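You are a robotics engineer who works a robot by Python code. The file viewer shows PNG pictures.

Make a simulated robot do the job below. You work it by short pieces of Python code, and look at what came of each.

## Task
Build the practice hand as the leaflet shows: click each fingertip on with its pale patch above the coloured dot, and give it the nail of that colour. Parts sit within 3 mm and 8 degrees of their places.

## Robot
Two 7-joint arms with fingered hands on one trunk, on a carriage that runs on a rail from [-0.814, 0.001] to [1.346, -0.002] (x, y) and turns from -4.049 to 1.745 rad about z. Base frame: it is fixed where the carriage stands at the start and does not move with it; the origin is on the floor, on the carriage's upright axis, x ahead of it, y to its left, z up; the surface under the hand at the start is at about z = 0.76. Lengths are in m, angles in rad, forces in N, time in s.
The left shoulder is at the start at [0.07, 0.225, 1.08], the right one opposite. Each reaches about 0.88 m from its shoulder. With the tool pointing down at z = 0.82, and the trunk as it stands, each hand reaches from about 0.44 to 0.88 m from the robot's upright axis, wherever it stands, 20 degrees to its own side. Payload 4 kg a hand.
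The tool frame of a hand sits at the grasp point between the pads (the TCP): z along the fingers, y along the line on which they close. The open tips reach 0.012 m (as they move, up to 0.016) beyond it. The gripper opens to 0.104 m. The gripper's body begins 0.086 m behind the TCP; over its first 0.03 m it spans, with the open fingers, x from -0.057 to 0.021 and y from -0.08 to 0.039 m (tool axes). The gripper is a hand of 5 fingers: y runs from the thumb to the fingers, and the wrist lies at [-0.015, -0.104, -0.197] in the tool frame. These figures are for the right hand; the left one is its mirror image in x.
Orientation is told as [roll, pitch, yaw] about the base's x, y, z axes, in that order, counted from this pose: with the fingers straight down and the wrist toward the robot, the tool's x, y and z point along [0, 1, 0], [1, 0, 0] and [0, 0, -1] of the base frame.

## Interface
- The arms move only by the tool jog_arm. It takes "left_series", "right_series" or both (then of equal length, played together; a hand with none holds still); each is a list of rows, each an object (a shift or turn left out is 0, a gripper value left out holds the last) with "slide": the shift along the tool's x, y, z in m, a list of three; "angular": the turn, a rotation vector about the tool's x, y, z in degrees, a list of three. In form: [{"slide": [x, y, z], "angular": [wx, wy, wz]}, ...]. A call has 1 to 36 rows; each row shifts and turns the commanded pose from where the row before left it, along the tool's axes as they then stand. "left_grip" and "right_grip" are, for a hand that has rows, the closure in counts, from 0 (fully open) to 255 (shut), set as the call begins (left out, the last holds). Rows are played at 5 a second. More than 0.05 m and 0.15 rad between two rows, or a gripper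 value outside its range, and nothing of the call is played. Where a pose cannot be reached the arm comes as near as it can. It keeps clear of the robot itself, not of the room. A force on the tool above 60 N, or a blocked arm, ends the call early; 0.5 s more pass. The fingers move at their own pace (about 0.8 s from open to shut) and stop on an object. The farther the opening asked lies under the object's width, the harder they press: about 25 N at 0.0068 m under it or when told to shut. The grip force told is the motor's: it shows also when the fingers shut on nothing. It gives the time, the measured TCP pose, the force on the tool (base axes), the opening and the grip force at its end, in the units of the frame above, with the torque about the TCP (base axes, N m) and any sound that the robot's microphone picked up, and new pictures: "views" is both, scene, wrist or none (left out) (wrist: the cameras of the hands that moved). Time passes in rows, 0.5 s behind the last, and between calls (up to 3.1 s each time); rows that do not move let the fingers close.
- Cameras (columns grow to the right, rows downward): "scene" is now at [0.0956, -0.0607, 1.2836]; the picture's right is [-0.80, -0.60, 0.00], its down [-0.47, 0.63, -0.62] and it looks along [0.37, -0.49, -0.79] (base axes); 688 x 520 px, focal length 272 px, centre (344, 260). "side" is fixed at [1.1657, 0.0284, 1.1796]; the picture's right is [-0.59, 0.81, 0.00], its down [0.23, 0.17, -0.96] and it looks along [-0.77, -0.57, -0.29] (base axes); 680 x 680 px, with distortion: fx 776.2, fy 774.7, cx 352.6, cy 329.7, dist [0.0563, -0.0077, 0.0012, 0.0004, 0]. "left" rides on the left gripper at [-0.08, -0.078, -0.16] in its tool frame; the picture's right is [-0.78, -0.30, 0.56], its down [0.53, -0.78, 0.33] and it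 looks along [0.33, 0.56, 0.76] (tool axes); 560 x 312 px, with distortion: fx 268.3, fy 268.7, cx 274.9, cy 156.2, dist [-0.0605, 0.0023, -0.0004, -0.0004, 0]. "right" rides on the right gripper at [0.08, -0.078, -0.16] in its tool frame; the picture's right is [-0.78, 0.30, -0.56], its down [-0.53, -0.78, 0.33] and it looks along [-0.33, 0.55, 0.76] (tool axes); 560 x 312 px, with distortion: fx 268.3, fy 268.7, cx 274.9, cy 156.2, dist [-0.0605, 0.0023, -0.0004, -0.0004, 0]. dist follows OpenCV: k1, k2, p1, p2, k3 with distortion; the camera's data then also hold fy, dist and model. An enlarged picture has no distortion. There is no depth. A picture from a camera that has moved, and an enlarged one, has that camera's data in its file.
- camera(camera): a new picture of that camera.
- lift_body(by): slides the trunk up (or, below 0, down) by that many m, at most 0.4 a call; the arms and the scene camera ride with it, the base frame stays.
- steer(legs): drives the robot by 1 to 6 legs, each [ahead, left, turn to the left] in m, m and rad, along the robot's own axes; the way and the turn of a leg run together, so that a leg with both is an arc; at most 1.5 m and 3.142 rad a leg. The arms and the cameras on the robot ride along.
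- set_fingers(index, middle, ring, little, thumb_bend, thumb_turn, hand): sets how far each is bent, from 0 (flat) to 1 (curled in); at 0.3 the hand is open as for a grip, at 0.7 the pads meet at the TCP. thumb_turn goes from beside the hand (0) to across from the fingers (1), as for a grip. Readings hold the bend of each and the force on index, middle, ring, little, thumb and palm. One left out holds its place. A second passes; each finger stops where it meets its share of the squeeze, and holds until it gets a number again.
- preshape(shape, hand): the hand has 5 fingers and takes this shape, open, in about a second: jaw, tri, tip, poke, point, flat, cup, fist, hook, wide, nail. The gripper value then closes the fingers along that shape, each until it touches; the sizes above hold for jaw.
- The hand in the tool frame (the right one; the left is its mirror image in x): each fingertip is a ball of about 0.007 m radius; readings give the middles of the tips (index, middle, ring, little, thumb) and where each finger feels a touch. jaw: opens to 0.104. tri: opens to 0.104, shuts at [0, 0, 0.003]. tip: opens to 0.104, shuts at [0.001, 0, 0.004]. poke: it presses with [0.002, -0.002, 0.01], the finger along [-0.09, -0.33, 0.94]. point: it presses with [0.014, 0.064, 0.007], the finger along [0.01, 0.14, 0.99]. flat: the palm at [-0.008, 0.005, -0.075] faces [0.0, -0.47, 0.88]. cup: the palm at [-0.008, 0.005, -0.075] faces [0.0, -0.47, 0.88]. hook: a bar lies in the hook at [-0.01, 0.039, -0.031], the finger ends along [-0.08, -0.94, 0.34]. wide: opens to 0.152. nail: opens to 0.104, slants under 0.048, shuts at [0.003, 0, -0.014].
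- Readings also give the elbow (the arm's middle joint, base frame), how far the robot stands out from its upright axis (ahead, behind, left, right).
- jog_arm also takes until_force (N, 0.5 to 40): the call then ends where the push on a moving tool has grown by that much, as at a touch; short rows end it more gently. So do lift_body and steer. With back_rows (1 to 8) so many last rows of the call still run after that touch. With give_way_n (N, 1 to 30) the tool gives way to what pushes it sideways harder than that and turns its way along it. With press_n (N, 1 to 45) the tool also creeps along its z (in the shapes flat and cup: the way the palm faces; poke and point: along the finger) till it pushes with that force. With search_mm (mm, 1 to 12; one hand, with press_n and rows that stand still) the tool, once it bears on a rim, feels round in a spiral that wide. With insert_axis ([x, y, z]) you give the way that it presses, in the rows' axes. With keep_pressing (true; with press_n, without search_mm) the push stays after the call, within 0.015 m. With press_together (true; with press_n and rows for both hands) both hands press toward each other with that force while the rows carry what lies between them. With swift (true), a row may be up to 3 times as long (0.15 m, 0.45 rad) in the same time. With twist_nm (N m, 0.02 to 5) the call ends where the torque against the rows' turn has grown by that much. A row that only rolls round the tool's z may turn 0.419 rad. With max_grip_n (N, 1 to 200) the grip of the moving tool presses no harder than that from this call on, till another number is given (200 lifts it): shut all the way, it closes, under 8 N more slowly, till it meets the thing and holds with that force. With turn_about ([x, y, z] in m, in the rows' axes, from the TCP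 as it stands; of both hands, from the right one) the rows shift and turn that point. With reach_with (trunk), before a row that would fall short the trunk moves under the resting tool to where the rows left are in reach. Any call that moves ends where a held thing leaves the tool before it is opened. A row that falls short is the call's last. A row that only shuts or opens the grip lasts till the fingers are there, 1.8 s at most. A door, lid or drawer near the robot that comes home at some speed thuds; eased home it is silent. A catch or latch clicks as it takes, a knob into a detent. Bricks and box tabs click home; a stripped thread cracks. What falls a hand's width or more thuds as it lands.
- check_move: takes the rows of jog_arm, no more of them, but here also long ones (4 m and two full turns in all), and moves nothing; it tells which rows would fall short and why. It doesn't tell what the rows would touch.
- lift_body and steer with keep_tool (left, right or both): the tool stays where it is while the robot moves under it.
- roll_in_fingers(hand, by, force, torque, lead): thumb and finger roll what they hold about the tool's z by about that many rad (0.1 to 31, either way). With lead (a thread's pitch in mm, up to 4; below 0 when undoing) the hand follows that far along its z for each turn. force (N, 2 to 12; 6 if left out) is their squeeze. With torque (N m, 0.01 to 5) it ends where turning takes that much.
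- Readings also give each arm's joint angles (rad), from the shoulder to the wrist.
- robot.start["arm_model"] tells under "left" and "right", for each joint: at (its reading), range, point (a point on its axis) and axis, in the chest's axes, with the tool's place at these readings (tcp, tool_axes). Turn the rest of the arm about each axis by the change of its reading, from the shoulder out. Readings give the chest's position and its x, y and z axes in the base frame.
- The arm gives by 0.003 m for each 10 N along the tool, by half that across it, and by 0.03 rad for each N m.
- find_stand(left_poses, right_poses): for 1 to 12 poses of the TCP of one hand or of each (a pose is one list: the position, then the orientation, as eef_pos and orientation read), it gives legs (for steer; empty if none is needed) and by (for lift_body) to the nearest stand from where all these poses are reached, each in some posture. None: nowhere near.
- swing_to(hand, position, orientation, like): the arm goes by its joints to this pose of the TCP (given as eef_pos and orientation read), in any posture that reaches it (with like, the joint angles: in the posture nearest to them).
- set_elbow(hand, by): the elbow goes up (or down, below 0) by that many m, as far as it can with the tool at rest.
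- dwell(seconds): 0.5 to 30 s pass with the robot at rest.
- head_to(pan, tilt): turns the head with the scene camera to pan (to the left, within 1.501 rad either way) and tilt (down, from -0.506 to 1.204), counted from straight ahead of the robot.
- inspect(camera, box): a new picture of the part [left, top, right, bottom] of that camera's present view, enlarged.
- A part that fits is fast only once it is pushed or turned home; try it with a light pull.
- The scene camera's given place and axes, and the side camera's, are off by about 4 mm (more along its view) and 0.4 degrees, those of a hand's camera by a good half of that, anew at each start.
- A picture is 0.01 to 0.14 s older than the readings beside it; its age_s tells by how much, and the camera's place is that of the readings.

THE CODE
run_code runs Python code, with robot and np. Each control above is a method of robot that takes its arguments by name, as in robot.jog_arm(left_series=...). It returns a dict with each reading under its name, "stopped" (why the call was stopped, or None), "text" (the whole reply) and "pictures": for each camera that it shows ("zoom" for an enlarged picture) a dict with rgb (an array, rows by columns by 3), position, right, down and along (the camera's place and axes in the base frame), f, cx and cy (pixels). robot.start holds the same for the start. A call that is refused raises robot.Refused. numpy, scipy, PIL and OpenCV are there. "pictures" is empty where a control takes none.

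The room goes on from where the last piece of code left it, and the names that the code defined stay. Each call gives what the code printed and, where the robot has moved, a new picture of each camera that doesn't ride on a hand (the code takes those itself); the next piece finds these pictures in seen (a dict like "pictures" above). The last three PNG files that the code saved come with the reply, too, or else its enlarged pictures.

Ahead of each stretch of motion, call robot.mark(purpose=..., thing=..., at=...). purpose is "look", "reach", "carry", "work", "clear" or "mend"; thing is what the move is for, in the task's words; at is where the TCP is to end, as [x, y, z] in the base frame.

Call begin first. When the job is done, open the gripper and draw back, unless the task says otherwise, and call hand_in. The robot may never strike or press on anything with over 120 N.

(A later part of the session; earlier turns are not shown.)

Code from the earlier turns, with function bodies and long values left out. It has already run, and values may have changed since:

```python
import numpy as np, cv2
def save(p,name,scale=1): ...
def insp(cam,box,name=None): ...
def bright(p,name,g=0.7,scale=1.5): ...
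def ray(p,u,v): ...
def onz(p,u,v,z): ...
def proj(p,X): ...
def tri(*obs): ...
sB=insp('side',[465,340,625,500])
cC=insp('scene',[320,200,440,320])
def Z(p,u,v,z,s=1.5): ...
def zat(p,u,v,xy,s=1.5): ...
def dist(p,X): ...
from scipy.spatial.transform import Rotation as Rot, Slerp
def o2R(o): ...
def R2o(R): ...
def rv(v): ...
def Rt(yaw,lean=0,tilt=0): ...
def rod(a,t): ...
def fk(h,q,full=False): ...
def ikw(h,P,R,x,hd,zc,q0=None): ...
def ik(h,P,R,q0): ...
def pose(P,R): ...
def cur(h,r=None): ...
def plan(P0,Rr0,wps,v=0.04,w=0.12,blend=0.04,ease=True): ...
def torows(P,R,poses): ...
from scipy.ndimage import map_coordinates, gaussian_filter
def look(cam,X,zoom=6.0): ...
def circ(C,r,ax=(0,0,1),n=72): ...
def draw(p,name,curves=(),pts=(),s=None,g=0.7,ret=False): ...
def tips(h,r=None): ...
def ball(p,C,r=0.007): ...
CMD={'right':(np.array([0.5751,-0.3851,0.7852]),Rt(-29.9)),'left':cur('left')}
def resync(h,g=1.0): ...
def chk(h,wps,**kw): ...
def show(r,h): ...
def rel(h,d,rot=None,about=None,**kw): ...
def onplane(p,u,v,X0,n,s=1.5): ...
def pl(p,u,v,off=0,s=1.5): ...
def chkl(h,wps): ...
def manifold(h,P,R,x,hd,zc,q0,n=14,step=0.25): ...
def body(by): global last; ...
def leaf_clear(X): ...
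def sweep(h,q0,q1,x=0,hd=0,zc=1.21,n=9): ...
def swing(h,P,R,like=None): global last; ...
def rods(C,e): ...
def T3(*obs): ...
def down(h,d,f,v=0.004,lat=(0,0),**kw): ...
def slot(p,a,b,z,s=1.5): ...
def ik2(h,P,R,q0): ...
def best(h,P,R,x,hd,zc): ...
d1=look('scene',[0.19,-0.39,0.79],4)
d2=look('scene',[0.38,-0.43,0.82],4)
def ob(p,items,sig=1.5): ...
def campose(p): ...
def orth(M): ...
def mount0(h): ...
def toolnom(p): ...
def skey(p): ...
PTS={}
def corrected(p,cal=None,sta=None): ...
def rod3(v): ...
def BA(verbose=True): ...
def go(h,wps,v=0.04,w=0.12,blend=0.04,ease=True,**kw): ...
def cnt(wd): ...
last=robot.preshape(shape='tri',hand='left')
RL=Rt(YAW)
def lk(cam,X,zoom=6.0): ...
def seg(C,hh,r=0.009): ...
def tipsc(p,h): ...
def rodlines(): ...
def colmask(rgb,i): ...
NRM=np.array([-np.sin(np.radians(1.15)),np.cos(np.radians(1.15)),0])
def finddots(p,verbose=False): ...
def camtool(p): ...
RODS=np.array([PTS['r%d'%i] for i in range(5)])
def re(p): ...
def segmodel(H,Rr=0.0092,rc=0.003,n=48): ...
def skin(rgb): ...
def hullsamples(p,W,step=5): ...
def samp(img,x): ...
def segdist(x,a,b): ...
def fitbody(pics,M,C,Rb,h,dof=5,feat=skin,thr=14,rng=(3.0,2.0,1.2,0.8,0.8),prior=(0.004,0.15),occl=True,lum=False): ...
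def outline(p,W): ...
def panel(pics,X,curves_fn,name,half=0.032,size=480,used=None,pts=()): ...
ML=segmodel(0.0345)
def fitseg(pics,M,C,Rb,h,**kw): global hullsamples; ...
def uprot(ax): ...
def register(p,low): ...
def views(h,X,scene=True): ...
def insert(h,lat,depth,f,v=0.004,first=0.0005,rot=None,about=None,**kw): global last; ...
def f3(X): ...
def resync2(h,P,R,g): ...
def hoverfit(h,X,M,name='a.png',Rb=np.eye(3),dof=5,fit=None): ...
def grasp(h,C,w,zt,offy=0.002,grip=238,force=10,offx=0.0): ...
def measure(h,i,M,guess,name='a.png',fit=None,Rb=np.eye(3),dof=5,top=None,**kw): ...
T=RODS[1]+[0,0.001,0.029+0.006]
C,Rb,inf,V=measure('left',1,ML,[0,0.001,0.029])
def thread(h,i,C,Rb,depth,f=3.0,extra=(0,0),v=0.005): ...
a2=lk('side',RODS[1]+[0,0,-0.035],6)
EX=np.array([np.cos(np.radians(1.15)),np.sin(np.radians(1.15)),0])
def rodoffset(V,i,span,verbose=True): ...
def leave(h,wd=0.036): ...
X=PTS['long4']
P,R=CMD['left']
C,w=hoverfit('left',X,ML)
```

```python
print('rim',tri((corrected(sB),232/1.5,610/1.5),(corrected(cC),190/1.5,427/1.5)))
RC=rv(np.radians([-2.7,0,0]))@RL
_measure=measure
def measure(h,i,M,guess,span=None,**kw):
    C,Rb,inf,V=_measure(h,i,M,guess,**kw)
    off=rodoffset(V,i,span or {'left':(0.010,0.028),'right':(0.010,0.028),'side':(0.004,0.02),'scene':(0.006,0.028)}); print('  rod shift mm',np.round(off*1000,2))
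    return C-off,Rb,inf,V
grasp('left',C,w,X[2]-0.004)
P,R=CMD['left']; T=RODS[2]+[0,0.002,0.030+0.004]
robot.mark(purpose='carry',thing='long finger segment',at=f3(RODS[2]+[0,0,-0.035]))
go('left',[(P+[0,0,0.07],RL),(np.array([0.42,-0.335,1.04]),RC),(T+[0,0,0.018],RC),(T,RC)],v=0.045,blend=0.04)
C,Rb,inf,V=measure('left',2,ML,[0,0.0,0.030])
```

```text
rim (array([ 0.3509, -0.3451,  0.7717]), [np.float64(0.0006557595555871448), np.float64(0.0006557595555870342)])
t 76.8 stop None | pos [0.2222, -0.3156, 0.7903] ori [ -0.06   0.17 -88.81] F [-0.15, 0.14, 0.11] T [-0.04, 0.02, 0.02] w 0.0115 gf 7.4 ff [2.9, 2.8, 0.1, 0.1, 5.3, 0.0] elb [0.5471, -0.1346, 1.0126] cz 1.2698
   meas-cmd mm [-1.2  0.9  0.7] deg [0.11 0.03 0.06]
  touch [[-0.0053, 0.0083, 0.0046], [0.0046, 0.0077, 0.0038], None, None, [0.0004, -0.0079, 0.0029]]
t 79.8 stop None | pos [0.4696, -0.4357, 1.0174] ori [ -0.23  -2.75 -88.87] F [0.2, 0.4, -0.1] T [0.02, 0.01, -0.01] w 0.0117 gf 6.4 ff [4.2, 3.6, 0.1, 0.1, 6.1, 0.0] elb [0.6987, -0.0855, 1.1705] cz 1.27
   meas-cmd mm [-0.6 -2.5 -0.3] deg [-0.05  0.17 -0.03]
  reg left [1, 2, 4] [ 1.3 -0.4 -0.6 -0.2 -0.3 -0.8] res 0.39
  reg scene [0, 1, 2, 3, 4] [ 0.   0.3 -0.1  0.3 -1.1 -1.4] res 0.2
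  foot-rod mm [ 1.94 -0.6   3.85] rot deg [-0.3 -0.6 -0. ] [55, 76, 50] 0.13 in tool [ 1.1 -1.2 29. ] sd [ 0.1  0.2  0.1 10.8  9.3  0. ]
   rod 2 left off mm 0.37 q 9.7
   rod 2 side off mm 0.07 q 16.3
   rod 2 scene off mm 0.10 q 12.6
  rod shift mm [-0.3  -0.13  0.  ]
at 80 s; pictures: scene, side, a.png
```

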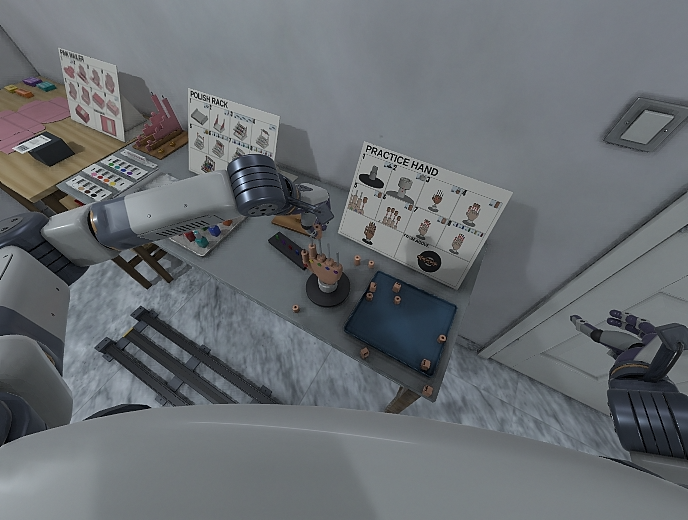

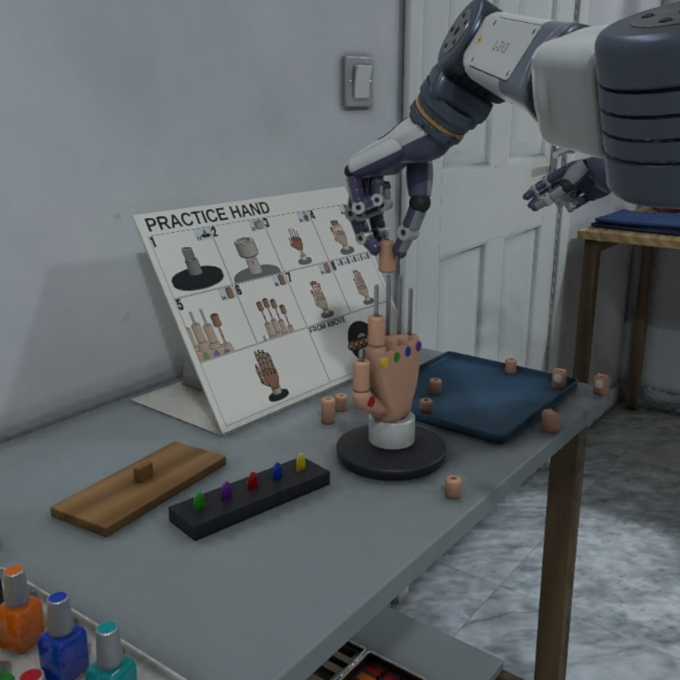

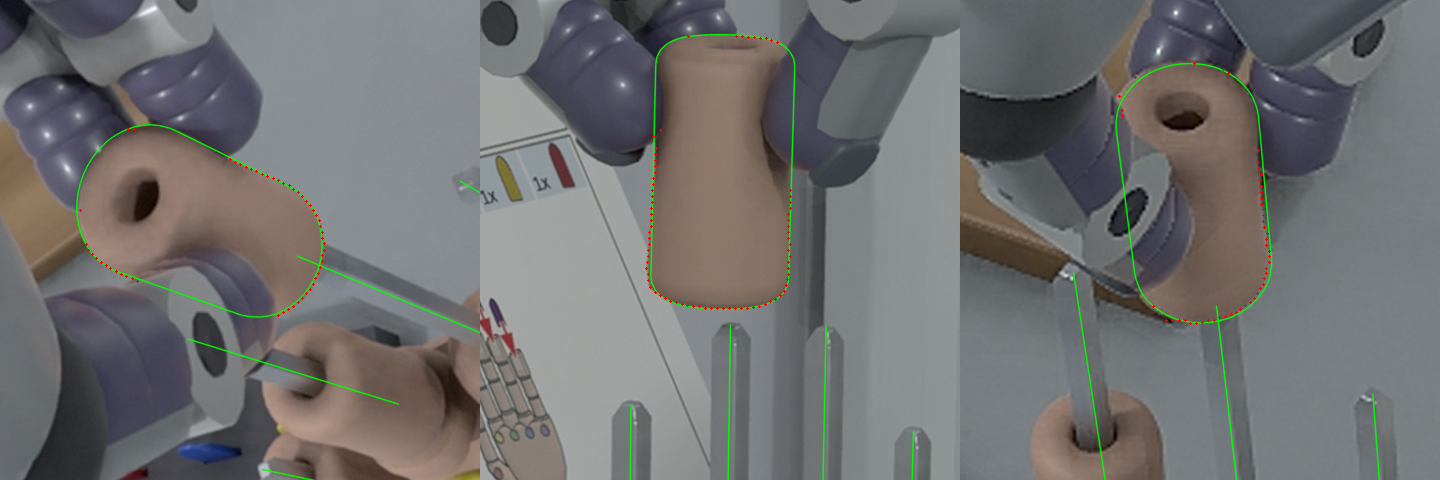

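```python
thread('left',2,C,Rb,0.066)
a2=lk('side',RODS[2]+[0,0,-0.035],6); draw(a2,'b.png',rodlines())
BX=last['chest position'][0]; HD=np.degrees(np.arctan2(last['chest axes'][0][1],last['chest axes'][0][0])); ZC=last['chest position'][2]; print(BX,HD,ZC)
for n,P,y,q0 in [('long1',[0.424,-0.557,0.79],-20,[0.7,0.35,-1.1,1.2,1.2,-0.9,-0.5]),('rod hi',[0.446,-0.436,1.02],-89,[1.6,-0.07,-1.86,1.6,1.0,-1.58,2.08]),('rod lo',[0.422,-0.436,0.93],-89,[1.3,-0.07,-1.6,1.6,0.8,-1.4,1.8])]:
    print(n)
    for q,m,el in manifold('right',P,Rt(y),BX,HD,ZC,q0,step=0.4): print('  ',np.round(q,2),round(m,2),el)
```

```text
t 83.4 stop None | pos [0.4693, -0.4339, 0.9475] ori [ -0.29  -2.29 -88.87] F [0.6, -0.3, -0.1] T [-0.05, 0.02, 0.03] w 0.0113 gf 7.0 ff [4.0, 3.7, 0.0, 0.1, 5.6, 0.0] elb [0.6921, -0.078, 1.1375] cz 1.27
   went down 69.9 mm of 69.9
0.1609 -66.09044954153521 1.27
long1
   [ 0.48 -0.37  0.1   1.11  0.08 -1.13 -0.83] 0.03 [ 0.1626 -0.2566  0.9986]
   [ 0.49 -0.22 -0.16  1.11  0.26 -1.1  -0.65] 0.18 [ 0.1239 -0.2823  0.9868]
   [ 0.53 -0.07 -0.42  1.11  0.43 -1.04 -0.47] 0.33 [ 0.088  -0.3148  0.9878]
   [ 0.62  0.07 -0.68  1.11  0.6  -0.96 -0.29] 0.47 [ 0.059  -0.3507  1.0015]
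   [ 0.73  0.17 -0.95  1.11  0.75 -0.86 -0.13] 0.57 [ 0.0396 -0.3861  1.0259]
   [ 0.87  0.24 -1.24  1.11  0.89 -0.74  0.02] 0.64 [ 0.0311 -0.4177  1.0582]
   [ 1.02  0.27 -1.52  1.11  1.02 -0.61  0.16] 0.67 [ 0.0332 -0.4433  1.0953]
   [ 1.17  0.26 -1.81  1.11  1.14 -0.48  0.31] 0.66 [ 0.0457 -0.4615  1.1346]
   [ 1.31  0.2  -2.09  1.11  1.24 -0.33  0.46] 0.48 [ 0.0678 -0.4708  1.1734]
   [ 1.43  0.11 -2.36  1.11  1.31 -0.18  0.64] 0.21 [ 0.0973 -0.4702  1.2078]
   [ 1.49  0.05 -2.51  1.11  1.26 -0.09  0.84] 0.06 [ 0.117  -0.4653  1.2247]
   [ 1.51  0.01 -2.58  1.11  1.05 -0.05  1.11] -0.01 [ 0.1275 -0.4616  1.2323]
   [ 1.52 -0.01 -2.61  1.11  0.79 -0.03  1.41] -0.04 [ 0.1318 -0.4599  1.2351]
rod hi
   [ 2.24 -0.37 -2.41  1.63  1.7  -0.93  2.21] 0.03 [ 0.2105 -0.3328  1.4517]
   [ 2.08 -0.23 -2.25  1.63  1.51 -1.15  2.22] 0.17 [ 0.1861 -0.3845  1.4196]
   [ 1.91 -0.11 -2.07  1.63  1.32 -1.36  2.18] 0.29 [ 0.1644 -0.4251  1.3722]
   [ 1.72 -0.03 -1.88  1.63  1.14 -1.57  2.11] 0.37 [ 0.1477 -0.4502  1.3149]
   [ 1.53  0.01 -1.68  1.63  0.94 -1.75  2.01] 0.26 [ 0.1371 -0.4588  1.2538]
   [ 1.34  0.01 -1.49  1.63  0.73 -1.89  1.87] 0.11 [ 0.1328 -0.4519  1.1944]
   [ 1.17 -0.02 -1.31  1.63  0.5  -2.    1.7 ] 0.0 [ 0.1343 -0.432   1.1409]
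rod lo
   [ 1.97 -0.31 -2.44  1.64  1.38 -1.01  2.42] 0.09 [ 0.2128 -0.3824  1.3787]
   [ 1.81 -0.16 -2.26  1.64  1.21 -1.23  2.35] 0.24 [ 0.1806 -0.425   1.3363]
   [ 1.64 -0.05 -2.07  1.64  1.04 -1.43  2.25] 0.35 [ 0.1514 -0.4513  1.2826]
   [ 1.45  0.03 -1.88  1.64  0.86 -1.6   2.13] 0.4 [ 0.1277 -0.4603  1.2236]
   [ 1.26  0.07 -1.67  1.64  0.67 -1.75  1.98] 0.26 [ 0.1108 -0.4531  1.1648]
   [ 1.08  0.07 -1.48  1.64  0.46 -1.85  1.81] 0.16 [ 0.1011 -0.4321  1.1103]
   [ 0.9   0.04 -1.29  1.64  0.23 -1.91  1.62] 0.09 [ 0.0986 -0.3999  1.0629]
   [ 0.74 -0.03 -1.11  1.64 -0.   -1.94  1.42] 0.07 [ 0.1028 -0.3586  1.0242]
   [ 0.58 -0.12 -0.94  1.64 -0.24 -1.91  1.22] 0.1 [ 0.1136 -0.3098  0.9958]
   [ 0.44 -0.24 -0.79  1.64 -0.47 -1.84  1.03] 0.16 [ 0.1311 -0.2551  0.9797]
   [ 0.3  -0.39 -0.63  1.64 -0.69 -1.73  0.85] 0.01 [ 0.1551 -0.197   0.9787]
at 83 s; pictures: scene, side, b.png
```

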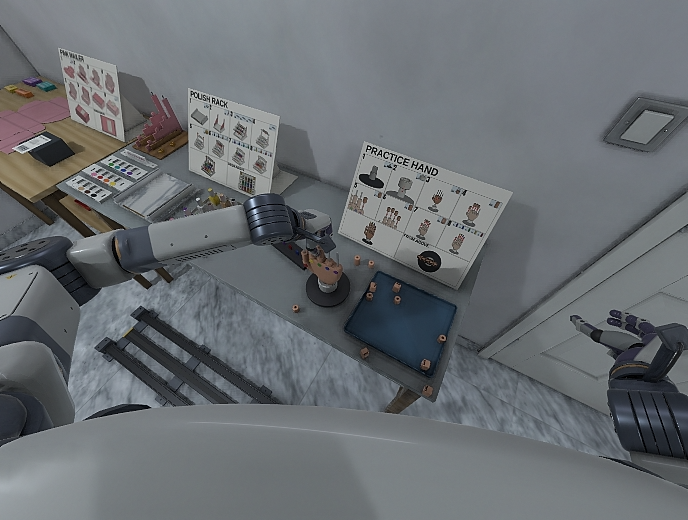

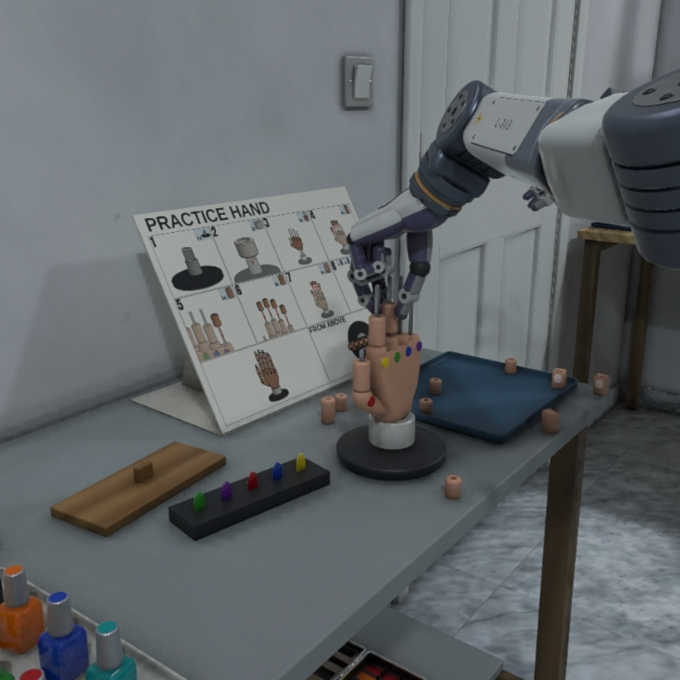

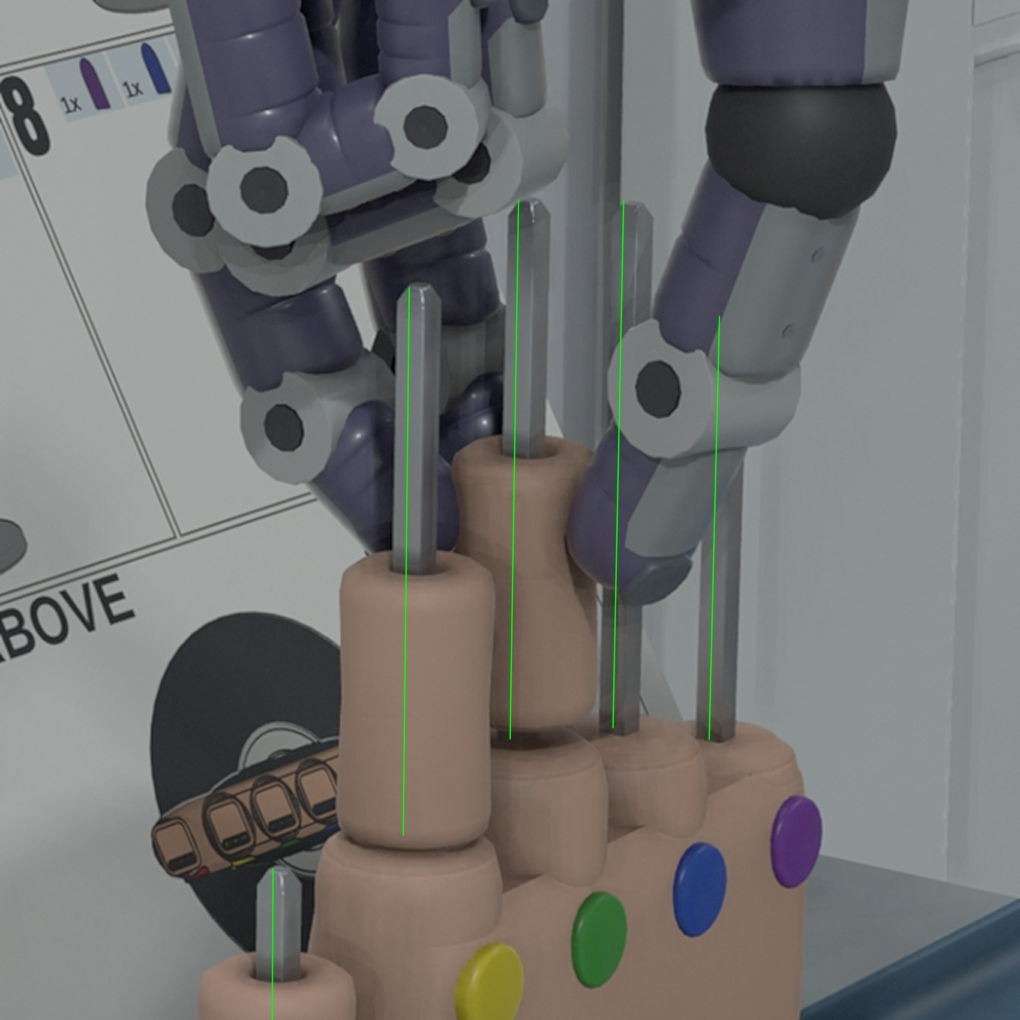

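```python
robot.mark(purpose='clear',thing='long finger segment',at=[0.72,-0.42,1.16])
leave('left')
P,R=CMD['left']
go('left',[(np.r_[P[:2],1.03],RL),(np.array([0.72,-0.42,1.16]),RL)],v=0.045,blend=0.025)
X=PTS['long1']; print(X)
ap=X+[-0.01,0,0.10]; Ra=Rt(-12)
M=manifold('right',ap,Ra,BX,HD,ZC,[1.0,0.27,-1.5,1.1,1.0,-0.6,0.1],step=0.4)
for i,(q,m,el) in enumerate(M): print(i,np.round(q,2),round(m,2),el)
i=int(np.argmin([abs(q[0]-1.1) for q,m,el in M])); qa=M[i][0]
sweep('right',last['right_joint angles'],qa,BX,HD,ZC,11)
```

```text
t 87.6 stop None | pos [0.7209, -0.4202, 1.1606] ori [ -0.11   0.17 -88.75] F [0.7, 0.0, -0.2] T [0.01, -0.03, 0.0] w 0.0368 gf 0.0 ff [0.0, 0.1, 0.0, 0.0, 0.0, 0.0] elb [0.7301, -0.0165, 1.2427] cz 1.27
   meas-cmd mm [ 0.9 -0.2  0.6] deg [0.17 0.12 0.1 ]
[ 0.4247 -0.5575  0.793 ]
0 [ 0.55 -0.33  0.01  1.34  0.18 -1.46 -0.82] 0.07 [ 0.1595 -0.2797  1.0063]
1 [ 0.57 -0.16 -0.22  1.34  0.38 -1.41 -0.64] 0.24 [ 0.116  -0.3119  0.9981]
2 [ 0.63  0.01 -0.45  1.34  0.57 -1.32 -0.47] 0.41 [ 0.0753 -0.3486  1.005 ]
3 [ 0.72  0.16 -0.69  1.34  0.75 -1.21 -0.32] 0.56 [ 0.0416 -0.3861  1.0264]
4 [ 0.85  0.27 -0.94  1.34  0.92 -1.07 -0.18] 0.68 [ 0.0178 -0.4207  1.0595]
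5 [ 1.    0.35 -1.21  1.34  1.07 -0.93 -0.07] 0.75 [ 0.0052 -0.4497  1.1003]
6 [ 1.17  0.39 -1.49  1.34  1.21 -0.77  0.02] 0.79 [ 0.0036 -0.4716  1.1455]
7 [ 1.34  0.38 -1.76  1.34  1.36 -0.61  0.1 ] 0.78 [ 0.0124 -0.4856  1.1924]
8 [ 1.5   0.33 -2.03  1.34  1.52 -0.45  0.14] 0.54 [ 0.0311 -0.4909  1.2381]
9 [ 1.63  0.25 -2.26  1.34  1.73 -0.29  0.12] 0.3 [ 0.0561 -0.4879  1.2767]
10 [ 1.7   0.18 -2.41  1.34  2.   -0.19 -0.02] 0.15 [ 0.077  -0.4814  1.3001]
11 [ 1.74  0.13 -2.5   1.34  2.29 -0.13 -0.24] 0.07 [ 0.0904 -0.4758  1.3123]
12 [ 1.76  0.1  -2.55  1.34  2.59 -0.11 -0.49] 0.01 [ 0.0989 -0.4719  1.3191]
13 [ 1.78  0.08 -2.59  1.34  2.89 -0.09 -0.75] -0.02 [ 0.1052 -0.4688  1.3237]
0.0 [-0.0888 -0.5127  0.9973] elbow [-0.2229 -0.0307  1.0294] minz 0.973 maxx -0.036 leaf 0.184
0.1 [ 0.0012 -0.5315  0.9526] elbow [-0.1995 -0.0747  0.9943] minz 0.928 maxx 0.048 leaf 0.135
0.2 [ 0.1012 -0.5387  0.9293] elbow [-0.1737 -0.1237  0.9696] minz 0.903 maxx 0.137 leaf 0.110
0.3 [ 0.1989 -0.5324  0.9222] elbow [-0.1466 -0.1756  0.9559] minz 0.896 maxx 0.221 leaf 0.108
0.4 [ 0.285  -0.5147  0.9231] elbow [-0.1191 -0.2286  0.9536] minz 0.899 maxx 0.301 leaf 0.123
0.5 [ 0.3532 -0.4914  0.9245] elbow [-0.0923 -0.2806  0.9626] minz 0.907 maxx 0.384 leaf 0.145
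0.6 [ 0.4012 -0.4705  0.9212] elbow [-0.067  -0.33    0.9821] minz 0.909 maxx 0.443 leaf 0.156
0.7 [ 0.4292 -0.4611  0.9118] elbow [-0.0441 -0.3751  1.0114] minz 0.896 maxx 0.479 leaf 0.162
0.8 [ 0.4391 -0.4702  0.8994] elbow [-0.0243 -0.4145  1.0493] minz 0.883 maxx 0.494 leaf 0.154
0.9 [ 0.4336 -0.5023  0.8903] elbow [-0.0082 -0.447   1.0946] minz 0.875 maxx 0.491 leaf 0.130
1.0 [ 0.4147 -0.5575  0.893 ] elbow [ 0.0036 -0.4716  1.1455] minz 0.882 maxx 0.477 leaf 0.093
at 88 s; pictures: scene, side
```

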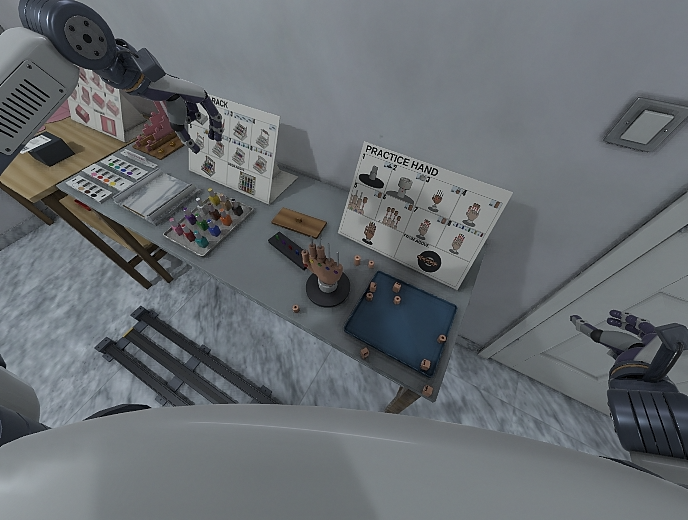

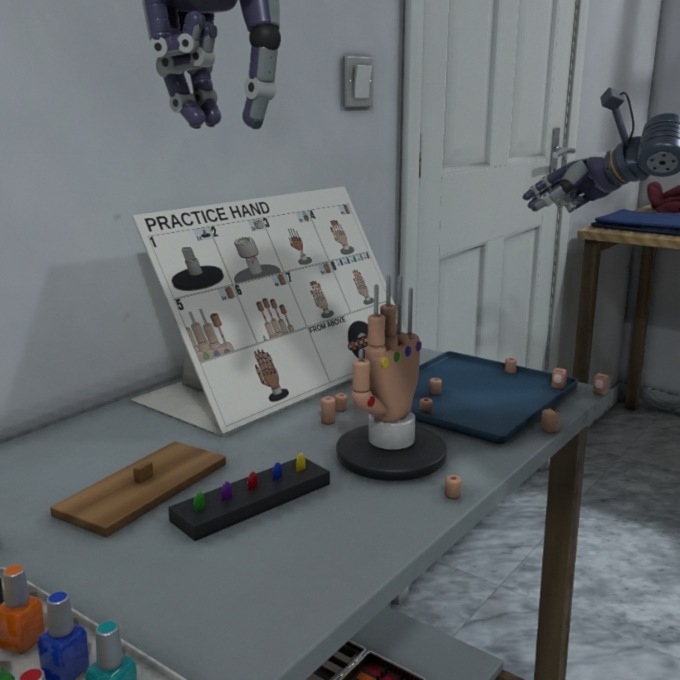

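```python
seq=[(np.array([0.33,-0.555,0.93]),Ra),(X+[0,0,0.05],Ra),(X+[0,0,-0.005],Ra),(X+[-0.02,0,0.25],Ra),(RODS[3]+[0,0,0.06],RL),(RODS[3]+[0,0,-0.04],RL)]
chkl('right',seq)
ap=np.array([0.27,-0.56,0.95])
M=manifold('right',ap,Ra,BX,HD,ZC,[1.0,0.27,-1.5,1.1,1.0,-0.6,0.1],step=0.4)
for i,(q,m,el) in enumerate(M): print(i,np.round(q,2),round(m,2),el)
i=int(np.argmin([abs(q[0]-0.9) for q,m,el in M])); qa=M[i][0]
sweep('right',last['right_joint angles'],qa,BX,HD,ZC,11)
```

```text
every row is in reach
right fingertips at the last pose, as now bent (base frame): [[0.452, -0.47, 0.935], [0.435, -0.47, 0.935], [0.418, -0.429, 0.995], [0.407, -0.428, 1.001], [0.443, -0.399, 0.936]]
0 [ 0.52 -0.37  0.34  1.75  0.11 -1.88 -1.11] 0.03 [ 0.1617 -0.267   1.0021]
1 [ 0.47 -0.19  0.16  1.75  0.32 -1.84 -0.9 ] 0.17 [ 0.108  -0.2849  0.9807]
2 [ 0.46  0.01 -0.02  1.75  0.52 -1.75 -0.71] 0.25 [ 0.0502 -0.309   0.9735]
3 [ 0.48  0.21 -0.2   1.75  0.71 -1.63 -0.53] 0.38 [-0.0073 -0.3381  0.9828]
4 [ 0.54  0.4  -0.4   1.75  0.88 -1.47 -0.38] 0.53 [-0.0587 -0.3694  1.0086]
5 [ 0.65  0.57 -0.63  1.75  1.02 -1.31 -0.26] 0.7 [-0.0984 -0.3994  1.0472]
6 [ 0.81  0.7  -0.88  1.75  1.14 -1.14 -0.17] 0.76 [-0.1241 -0.4251  1.0923]
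7 [ 0.99  0.79 -1.16  1.75  1.23 -0.98 -0.09] 0.76 [-0.1371 -0.4453  1.1385]
8 [ 1.2   0.83 -1.44  1.75  1.32 -0.83 -0.03] 0.76 [-0.1401 -0.4606  1.1837]
9 [ 1.41  0.83 -1.73  1.75  1.4  -0.68  0.01] 0.76 [-0.1347 -0.4719  1.2284]
10 [ 1.62  0.78 -2.01  1.75  1.5  -0.52  0.05] 0.56 [-0.1207 -0.4794  1.2736]
11 [ 1.8   0.7  -2.27  1.75  1.63 -0.35  0.05] 0.29 [-0.097  -0.4825  1.3186]
12 [ 1.92  0.6  -2.47  1.75  1.82 -0.21 -0.03] 0.1 [-0.0695 -0.481   1.3541]
13 [ 1.98  0.53 -2.57  1.75  2.08 -0.13 -0.23] -0.01 [-0.0508 -0.4782  1.3725]
0.0 [-0.0888 -0.5127  0.9973] elbow [-0.2229 -0.0307  1.0294] minz 0.973 maxx -0.036 leaf 0.184
0.1 [-0.0078 -0.5319  0.9723] elbow [-0.2121 -0.0784  1.002 ] minz 0.950 maxx 0.038 leaf 0.145
0.2 [ 0.0732 -0.5406  0.961 ] elbow [-0.1998 -0.1287  0.9842] minz 0.940 maxx 0.109 leaf 0.125
0.3 [ 0.1469 -0.539   0.9582] elbow [-0.1868 -0.18    0.9761] minz 0.941 maxx 0.168 leaf 0.121
0.4 [ 0.2079 -0.5304  0.9587] elbow [-0.1741 -0.2306  0.9776] minz 0.947 maxx 0.223 leaf 0.129
0.5 [ 0.2537 -0.5193  0.9587] elbow [-0.1623 -0.2789  0.9882] minz 0.944 maxx 0.283 leaf 0.141
0.6 [ 0.2836 -0.5106  0.9566] elbow [-0.1521 -0.3236  1.0068] minz 0.939 maxx 0.324 leaf 0.152
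0.7 [ 0.2983 -0.5086  0.9525] elbow [-0.1441 -0.3634  1.0326] minz 0.934 maxx 0.347 leaf 0.151
0.8 [ 0.2997 -0.516   0.9483] elbow [-0.1387 -0.3974  1.0641] minz 0.931 maxx 0.353 leaf 0.145
0.9 [ 0.2896 -0.5334  0.9466] elbow [-0.1363 -0.4248  1.0999] minz 0.932 maxx 0.348 leaf 0.134
1.0 [ 0.27 -0.56  0.95] elbow [-0.1371 -0.4453  1.1385] minz 0.939 maxx 0.332 leaf 0.119
at 88 s; pictures: scene, side
```

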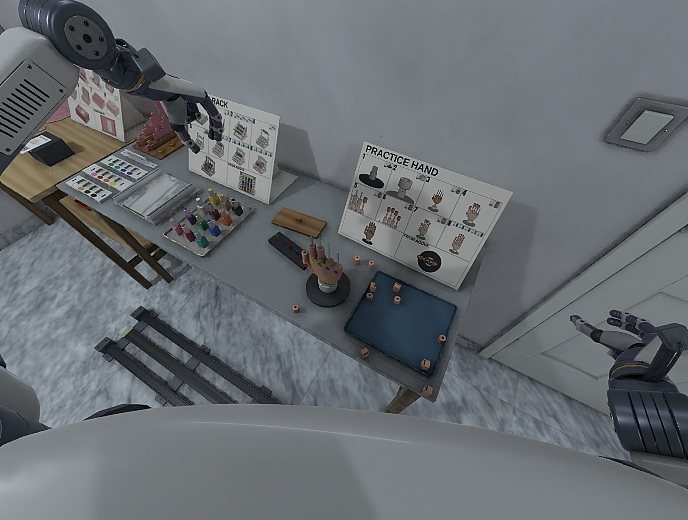

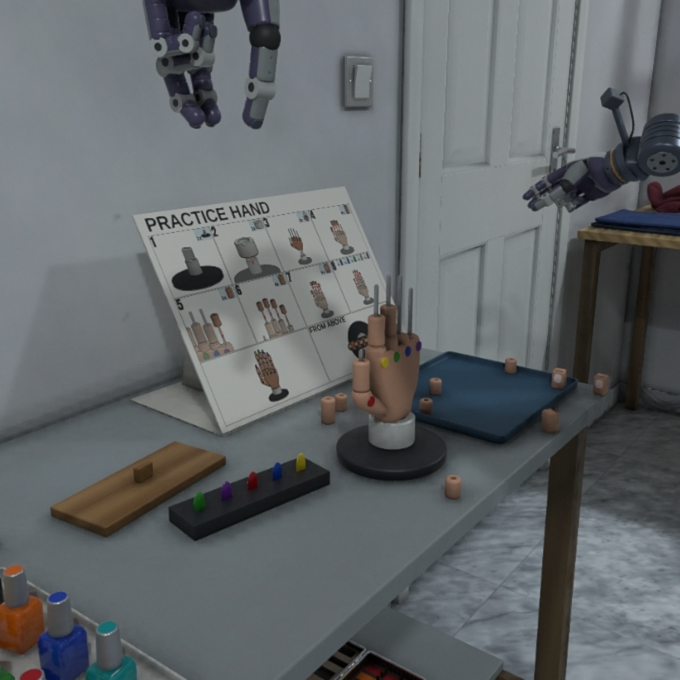

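```python
resync('right',0.5)
robot.mark(purpose='reach',thing='long finger segment',at=f3(X-[0,0,0.005]))
go('right',[(np.array([0.30,-0.555,0.95]),Ra),(X+[-0.008,0,0.08],Ra),(X+[-0.002,0,0.02],Ra)],v=0.045,w=0.14,blend=0.05,grip=cnt(0.036))
print(last['right_joint angles'])
C,w=hoverfit('right',X,ML)
a2=lk('side',X,6); draw(a2,'b.png',[ball(a2,t) for t in tipsc(w,'right')]+seg(X,0.0345))
```

```text
t 92.9 stop None | pos [0.4234, -0.5559, 0.8129] ori [  0.11   0.17 -11.8 ] F [-1.0, 0.4, 1.2] T [-0.01, 0.0, 0.0] w 0.0356 gf 0.1 ff [0.0, 0.1, 0.0, 0.0, 0.0, 0.0] elb [0.0265, -0.4215, 1.0643] cz 1.2692
   meas-cmd mm [ 0.7  1.6 -0.1] deg [0.15 0.14 0.2 ]
[0.88, 0.253, -1.171, 1.136, 1.023, -0.817, -0.218]
  seen minus known mm [-0.4 -0.1  0. ] [104] 0.06 tool [ 0.4229 -0.5567  0.8125]
at 93 s; pictures: scene, side, a.png, b.png
```

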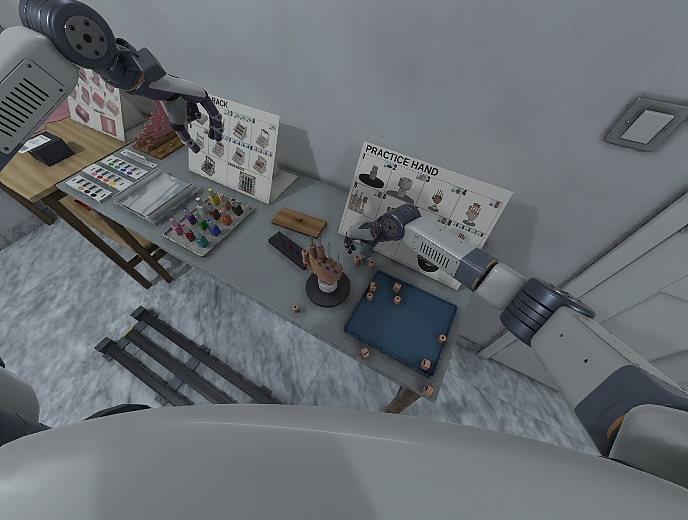

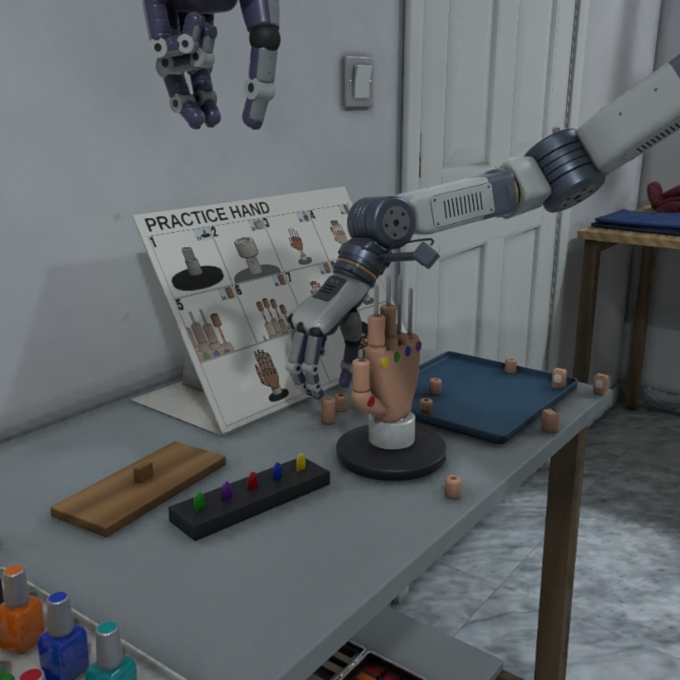

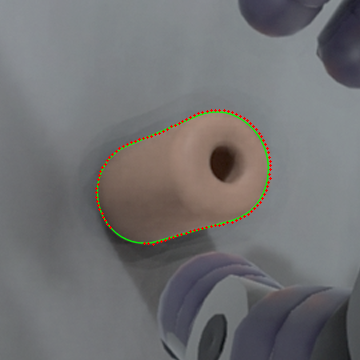

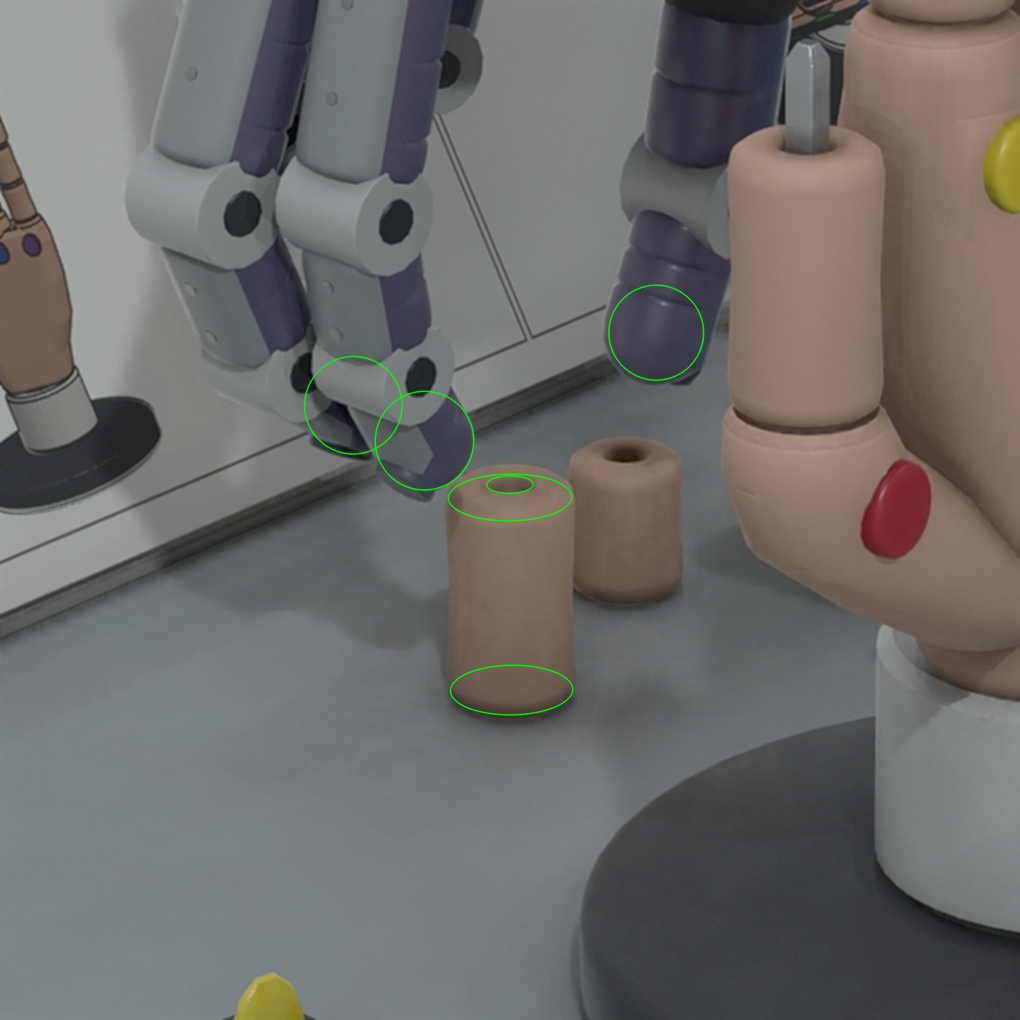

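```python
grasp('right',C,w,X[2]-0.0045)
P,R=CMD['right']; T=RODS[3]+[0,0.002,0.030+0.006]
robot.mark(purpose='carry',thing='long finger segment',at=f3(RODS[3]+[0,0,-0.038]))
go('right',[(P+[-0.005,0,0.14],Ra),(np.array([0.43,-0.50,1.04]),Rt(-70)),(T+[0,0,0.018],RC),(T,RC)],v=0.04,blend=0.04)
print(last['right_joint angles'])
C,Rb,inf,V=measure('right',3,ML,[0,0.0,0.030])
```

```text
t 95.4 stop None | pos [0.4214, -0.5572, 0.7886] ori [  0.11   0.17 -11.86] F [0.07, 0.19, 0.05] T [-0.01, -0.01, 0.01] w 0.0138 gf 7.4 ff [3.2, 3.1, 0.0, 0.0, 5.6, 0.0] elb [0.0334, -0.4147, 1.0528] cz 1.2692
   meas-cmd mm [-0.8  0.2 -0.2] deg [0.05 0.06 0.01]
  touch [[0.0054, 0.0071, 0.0046], [-0.0062, 0.0086, 0.0033], None, None, [-0.0008, -0.0078, 0.0038]]
t 99.5 stop None | pos [0.4441, -0.4337, 1.0159] ori [  0.23  -2.75 -88.92] F [-0.6, -0.3, -0.3] T [0.02, -0.04, -0.02] w 0.0125 gf 9.7 ff [4.9, 4.2, 0.1, 0.0, 7.9, 0.0] elb [0.1334, -0.4394, 1.1558] cz 1.2699
   meas-cmd mm [-1.9 -0.1  0.9] deg [-0.05 -0.28 -0.06]
[1.213, -0.01, -1.405, 1.653, 0.531, -1.983, 1.784]
  reg right [0, 2] [ 0.3  0.8 -0.4  0.3  0.1  0. ] res 0.06
  reg scene [0, 1, 2, 3, 4] [ 0.1  0.2 -0.   0.2 -0.9 -0.4] res 0.1
  foot-rod mm [-1.44  1.88  7.74] rot deg [1. 0. 0.] [72, 86, 61] 0.1 in tool [-0.3 -0.6 28.1] sd [0.1 0.1 0.1 7.  7.2 0. ]
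   rod 3 right off mm -0.14 q 3.6
   rod 3 side off mm -0.17 q 10.6
   rod 3 scene off mm -0.11 q 17.0
  rod shift mm [ 0.15 -0.07  0.  ]
at 100 s; pictures: scene, side, a.png
```

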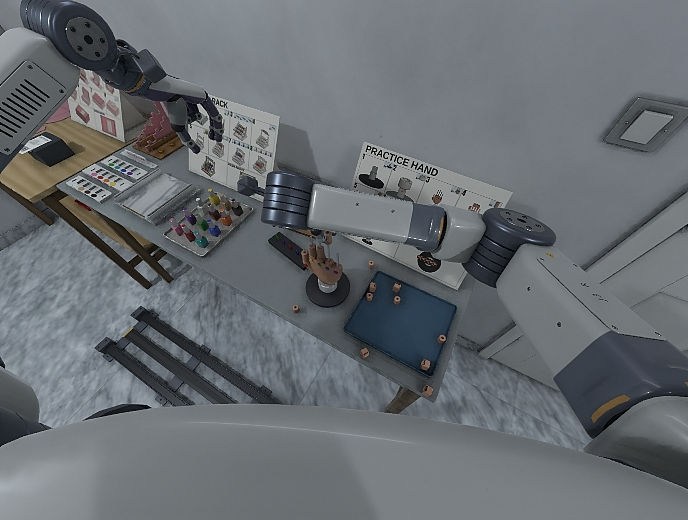

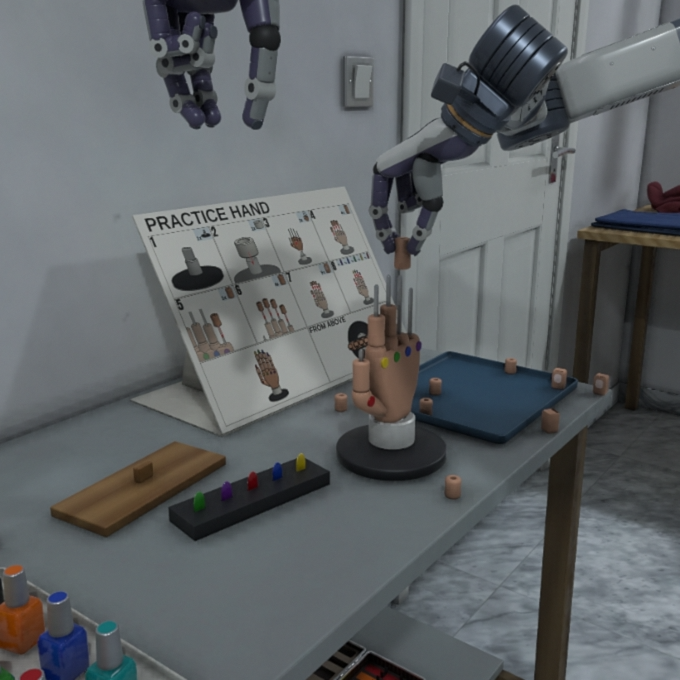

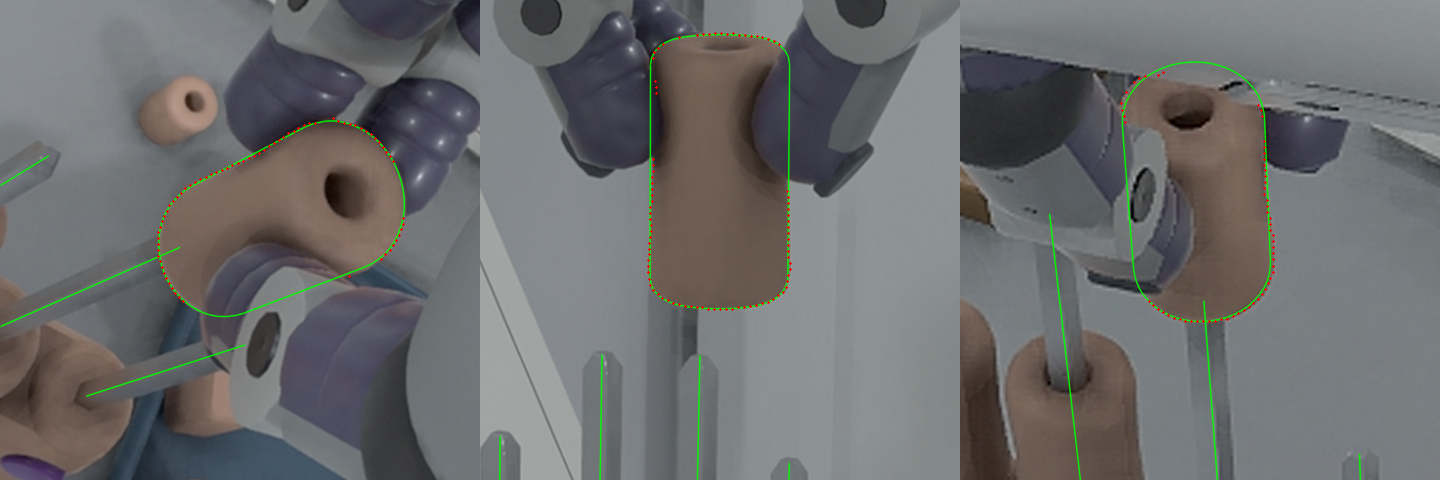

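```python
thread('right',3,C,Rb,0.066)
print(last['right_joint angles'])
a2=lk('side',RODS[3]+[0,0,-0.035],6); draw(a2,'b.png',rodlines())
```

```text
t 103.3 stop None | pos [0.4453, -0.4347, 0.9407] ori [  0.29  -3.67 -88.87] F [0.4, -1.1, 1.4] T [0.02, -0.04, 0.04] w 0.011 gf 10.0 ff [5.1, 3.9, 0.1, 0.0, 8.1, 0.1] elb [0.1299, -0.4371, 1.148] cz 1.2691
   went down 75.2 mm of 73.7
[1.21, 0.0, -1.609, 1.581, 0.55, -1.81, 1.922]
at 103 s; pictures: scene, side, b.png
```

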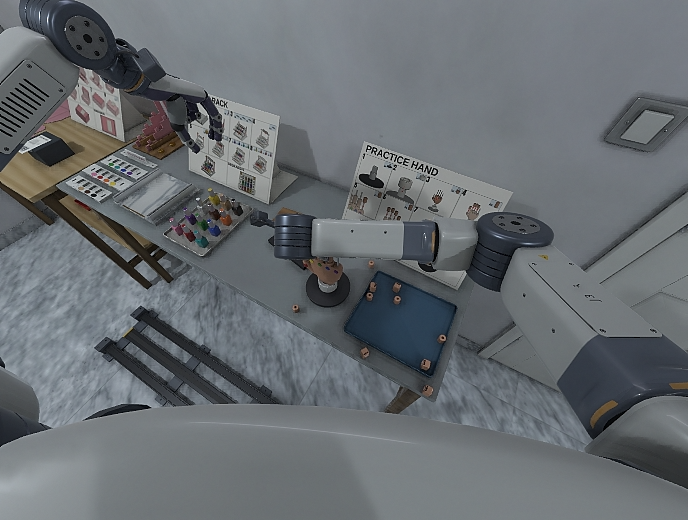

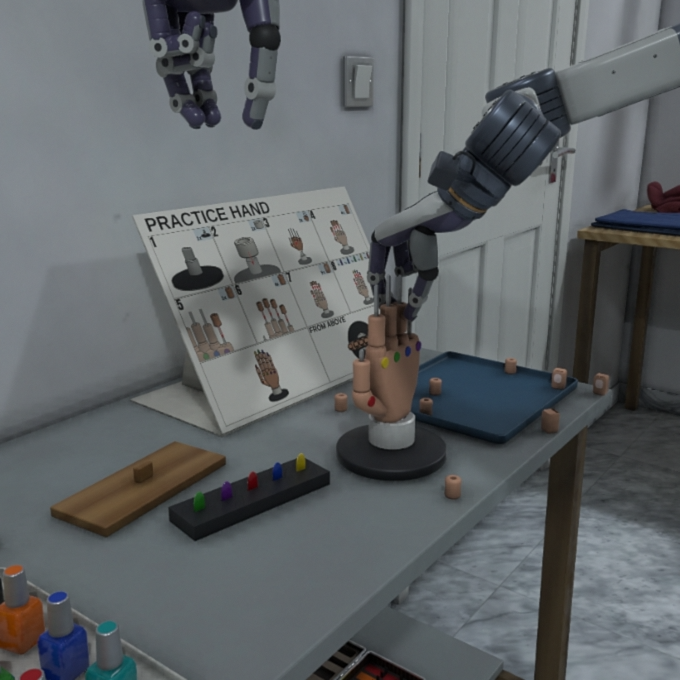

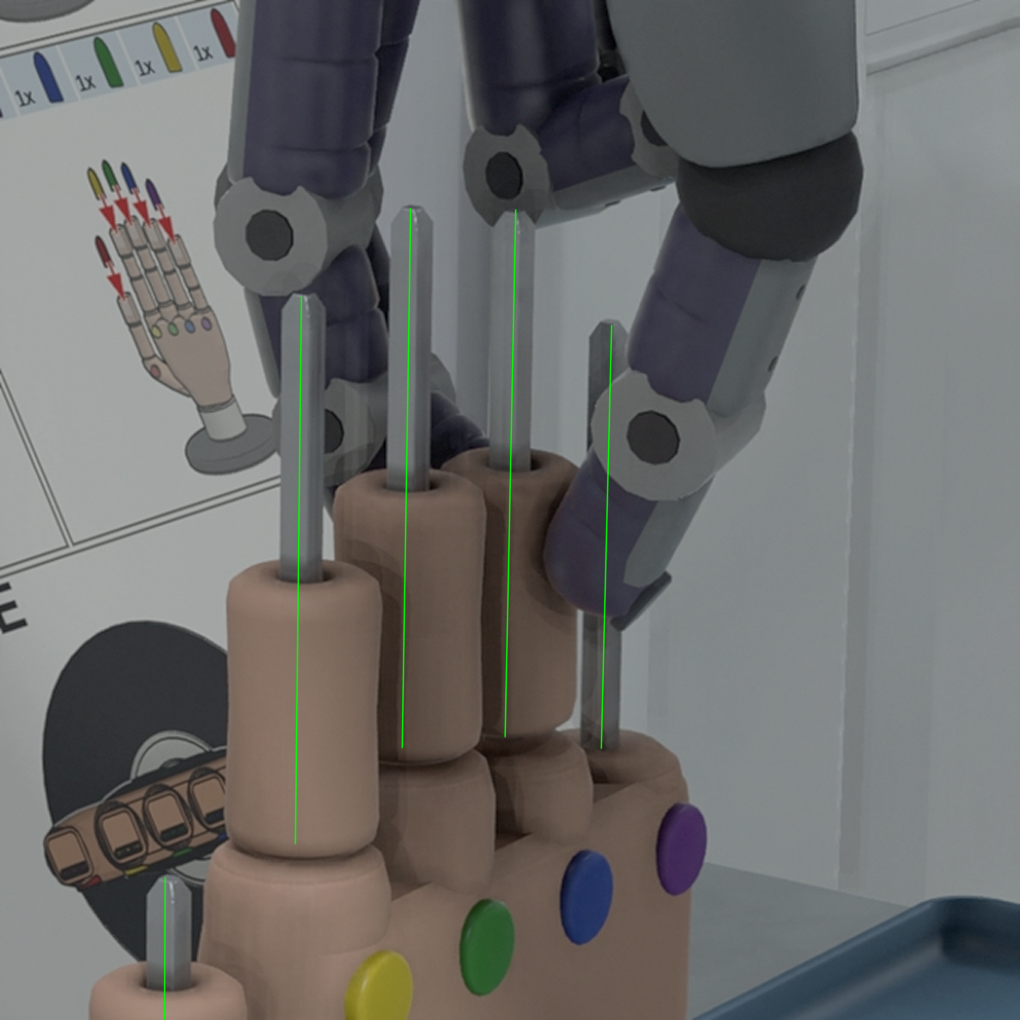

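```python
q1,q2=corrected(d1),corrected(d2)
for n,p,uv in [('far+x',q2,(686,262)),('near+x',q2,(481,610)),('near+x',q1,(133,303)),('far-x',q1,(811,172)),('near-x',q1,(660,594))]: print(n,Z(p,*uv,0.7705))
TRAY=np.array([Z(q2,686,262,0.7705),Z(q1,133,303,0.7705),Z(q1,660,594,0.7705),Z(q1,811,172,0.7705)])
for n in ['short1','short2','short3','short4','short5']: print(n,PTS[n])
t1=lk('scene',[0.31,-0.50,0.78],6); draw(t1,'a.png',[np.vstack([TRAY,TRAY[:1]])])
t2=lk('side',[0.27,-0.315,0.78],6); draw(t2,'b.png')
```

```text
far+x [ 0.3523 -0.5592  0.7705]
near+x [ 0.3522 -0.3455  0.7705]
near+x [ 0.3524 -0.3459  0.7705]
far-x [ 0.1067 -0.5589  0.7705]
near-x [ 0.107  -0.3443  0.7705]
short1 [ 0.3813 -0.5693  0.781 ]
short2 [ 0.3351 -0.4624  0.7852]
short3 [ 0.2618 -0.4914  0.7851]
short4 [ 0.4979 -0.3297  0.7811]
short5 [ 0.1161 -0.4447  0.785 ]
at 103 s; pictures: a.png, b.png
```

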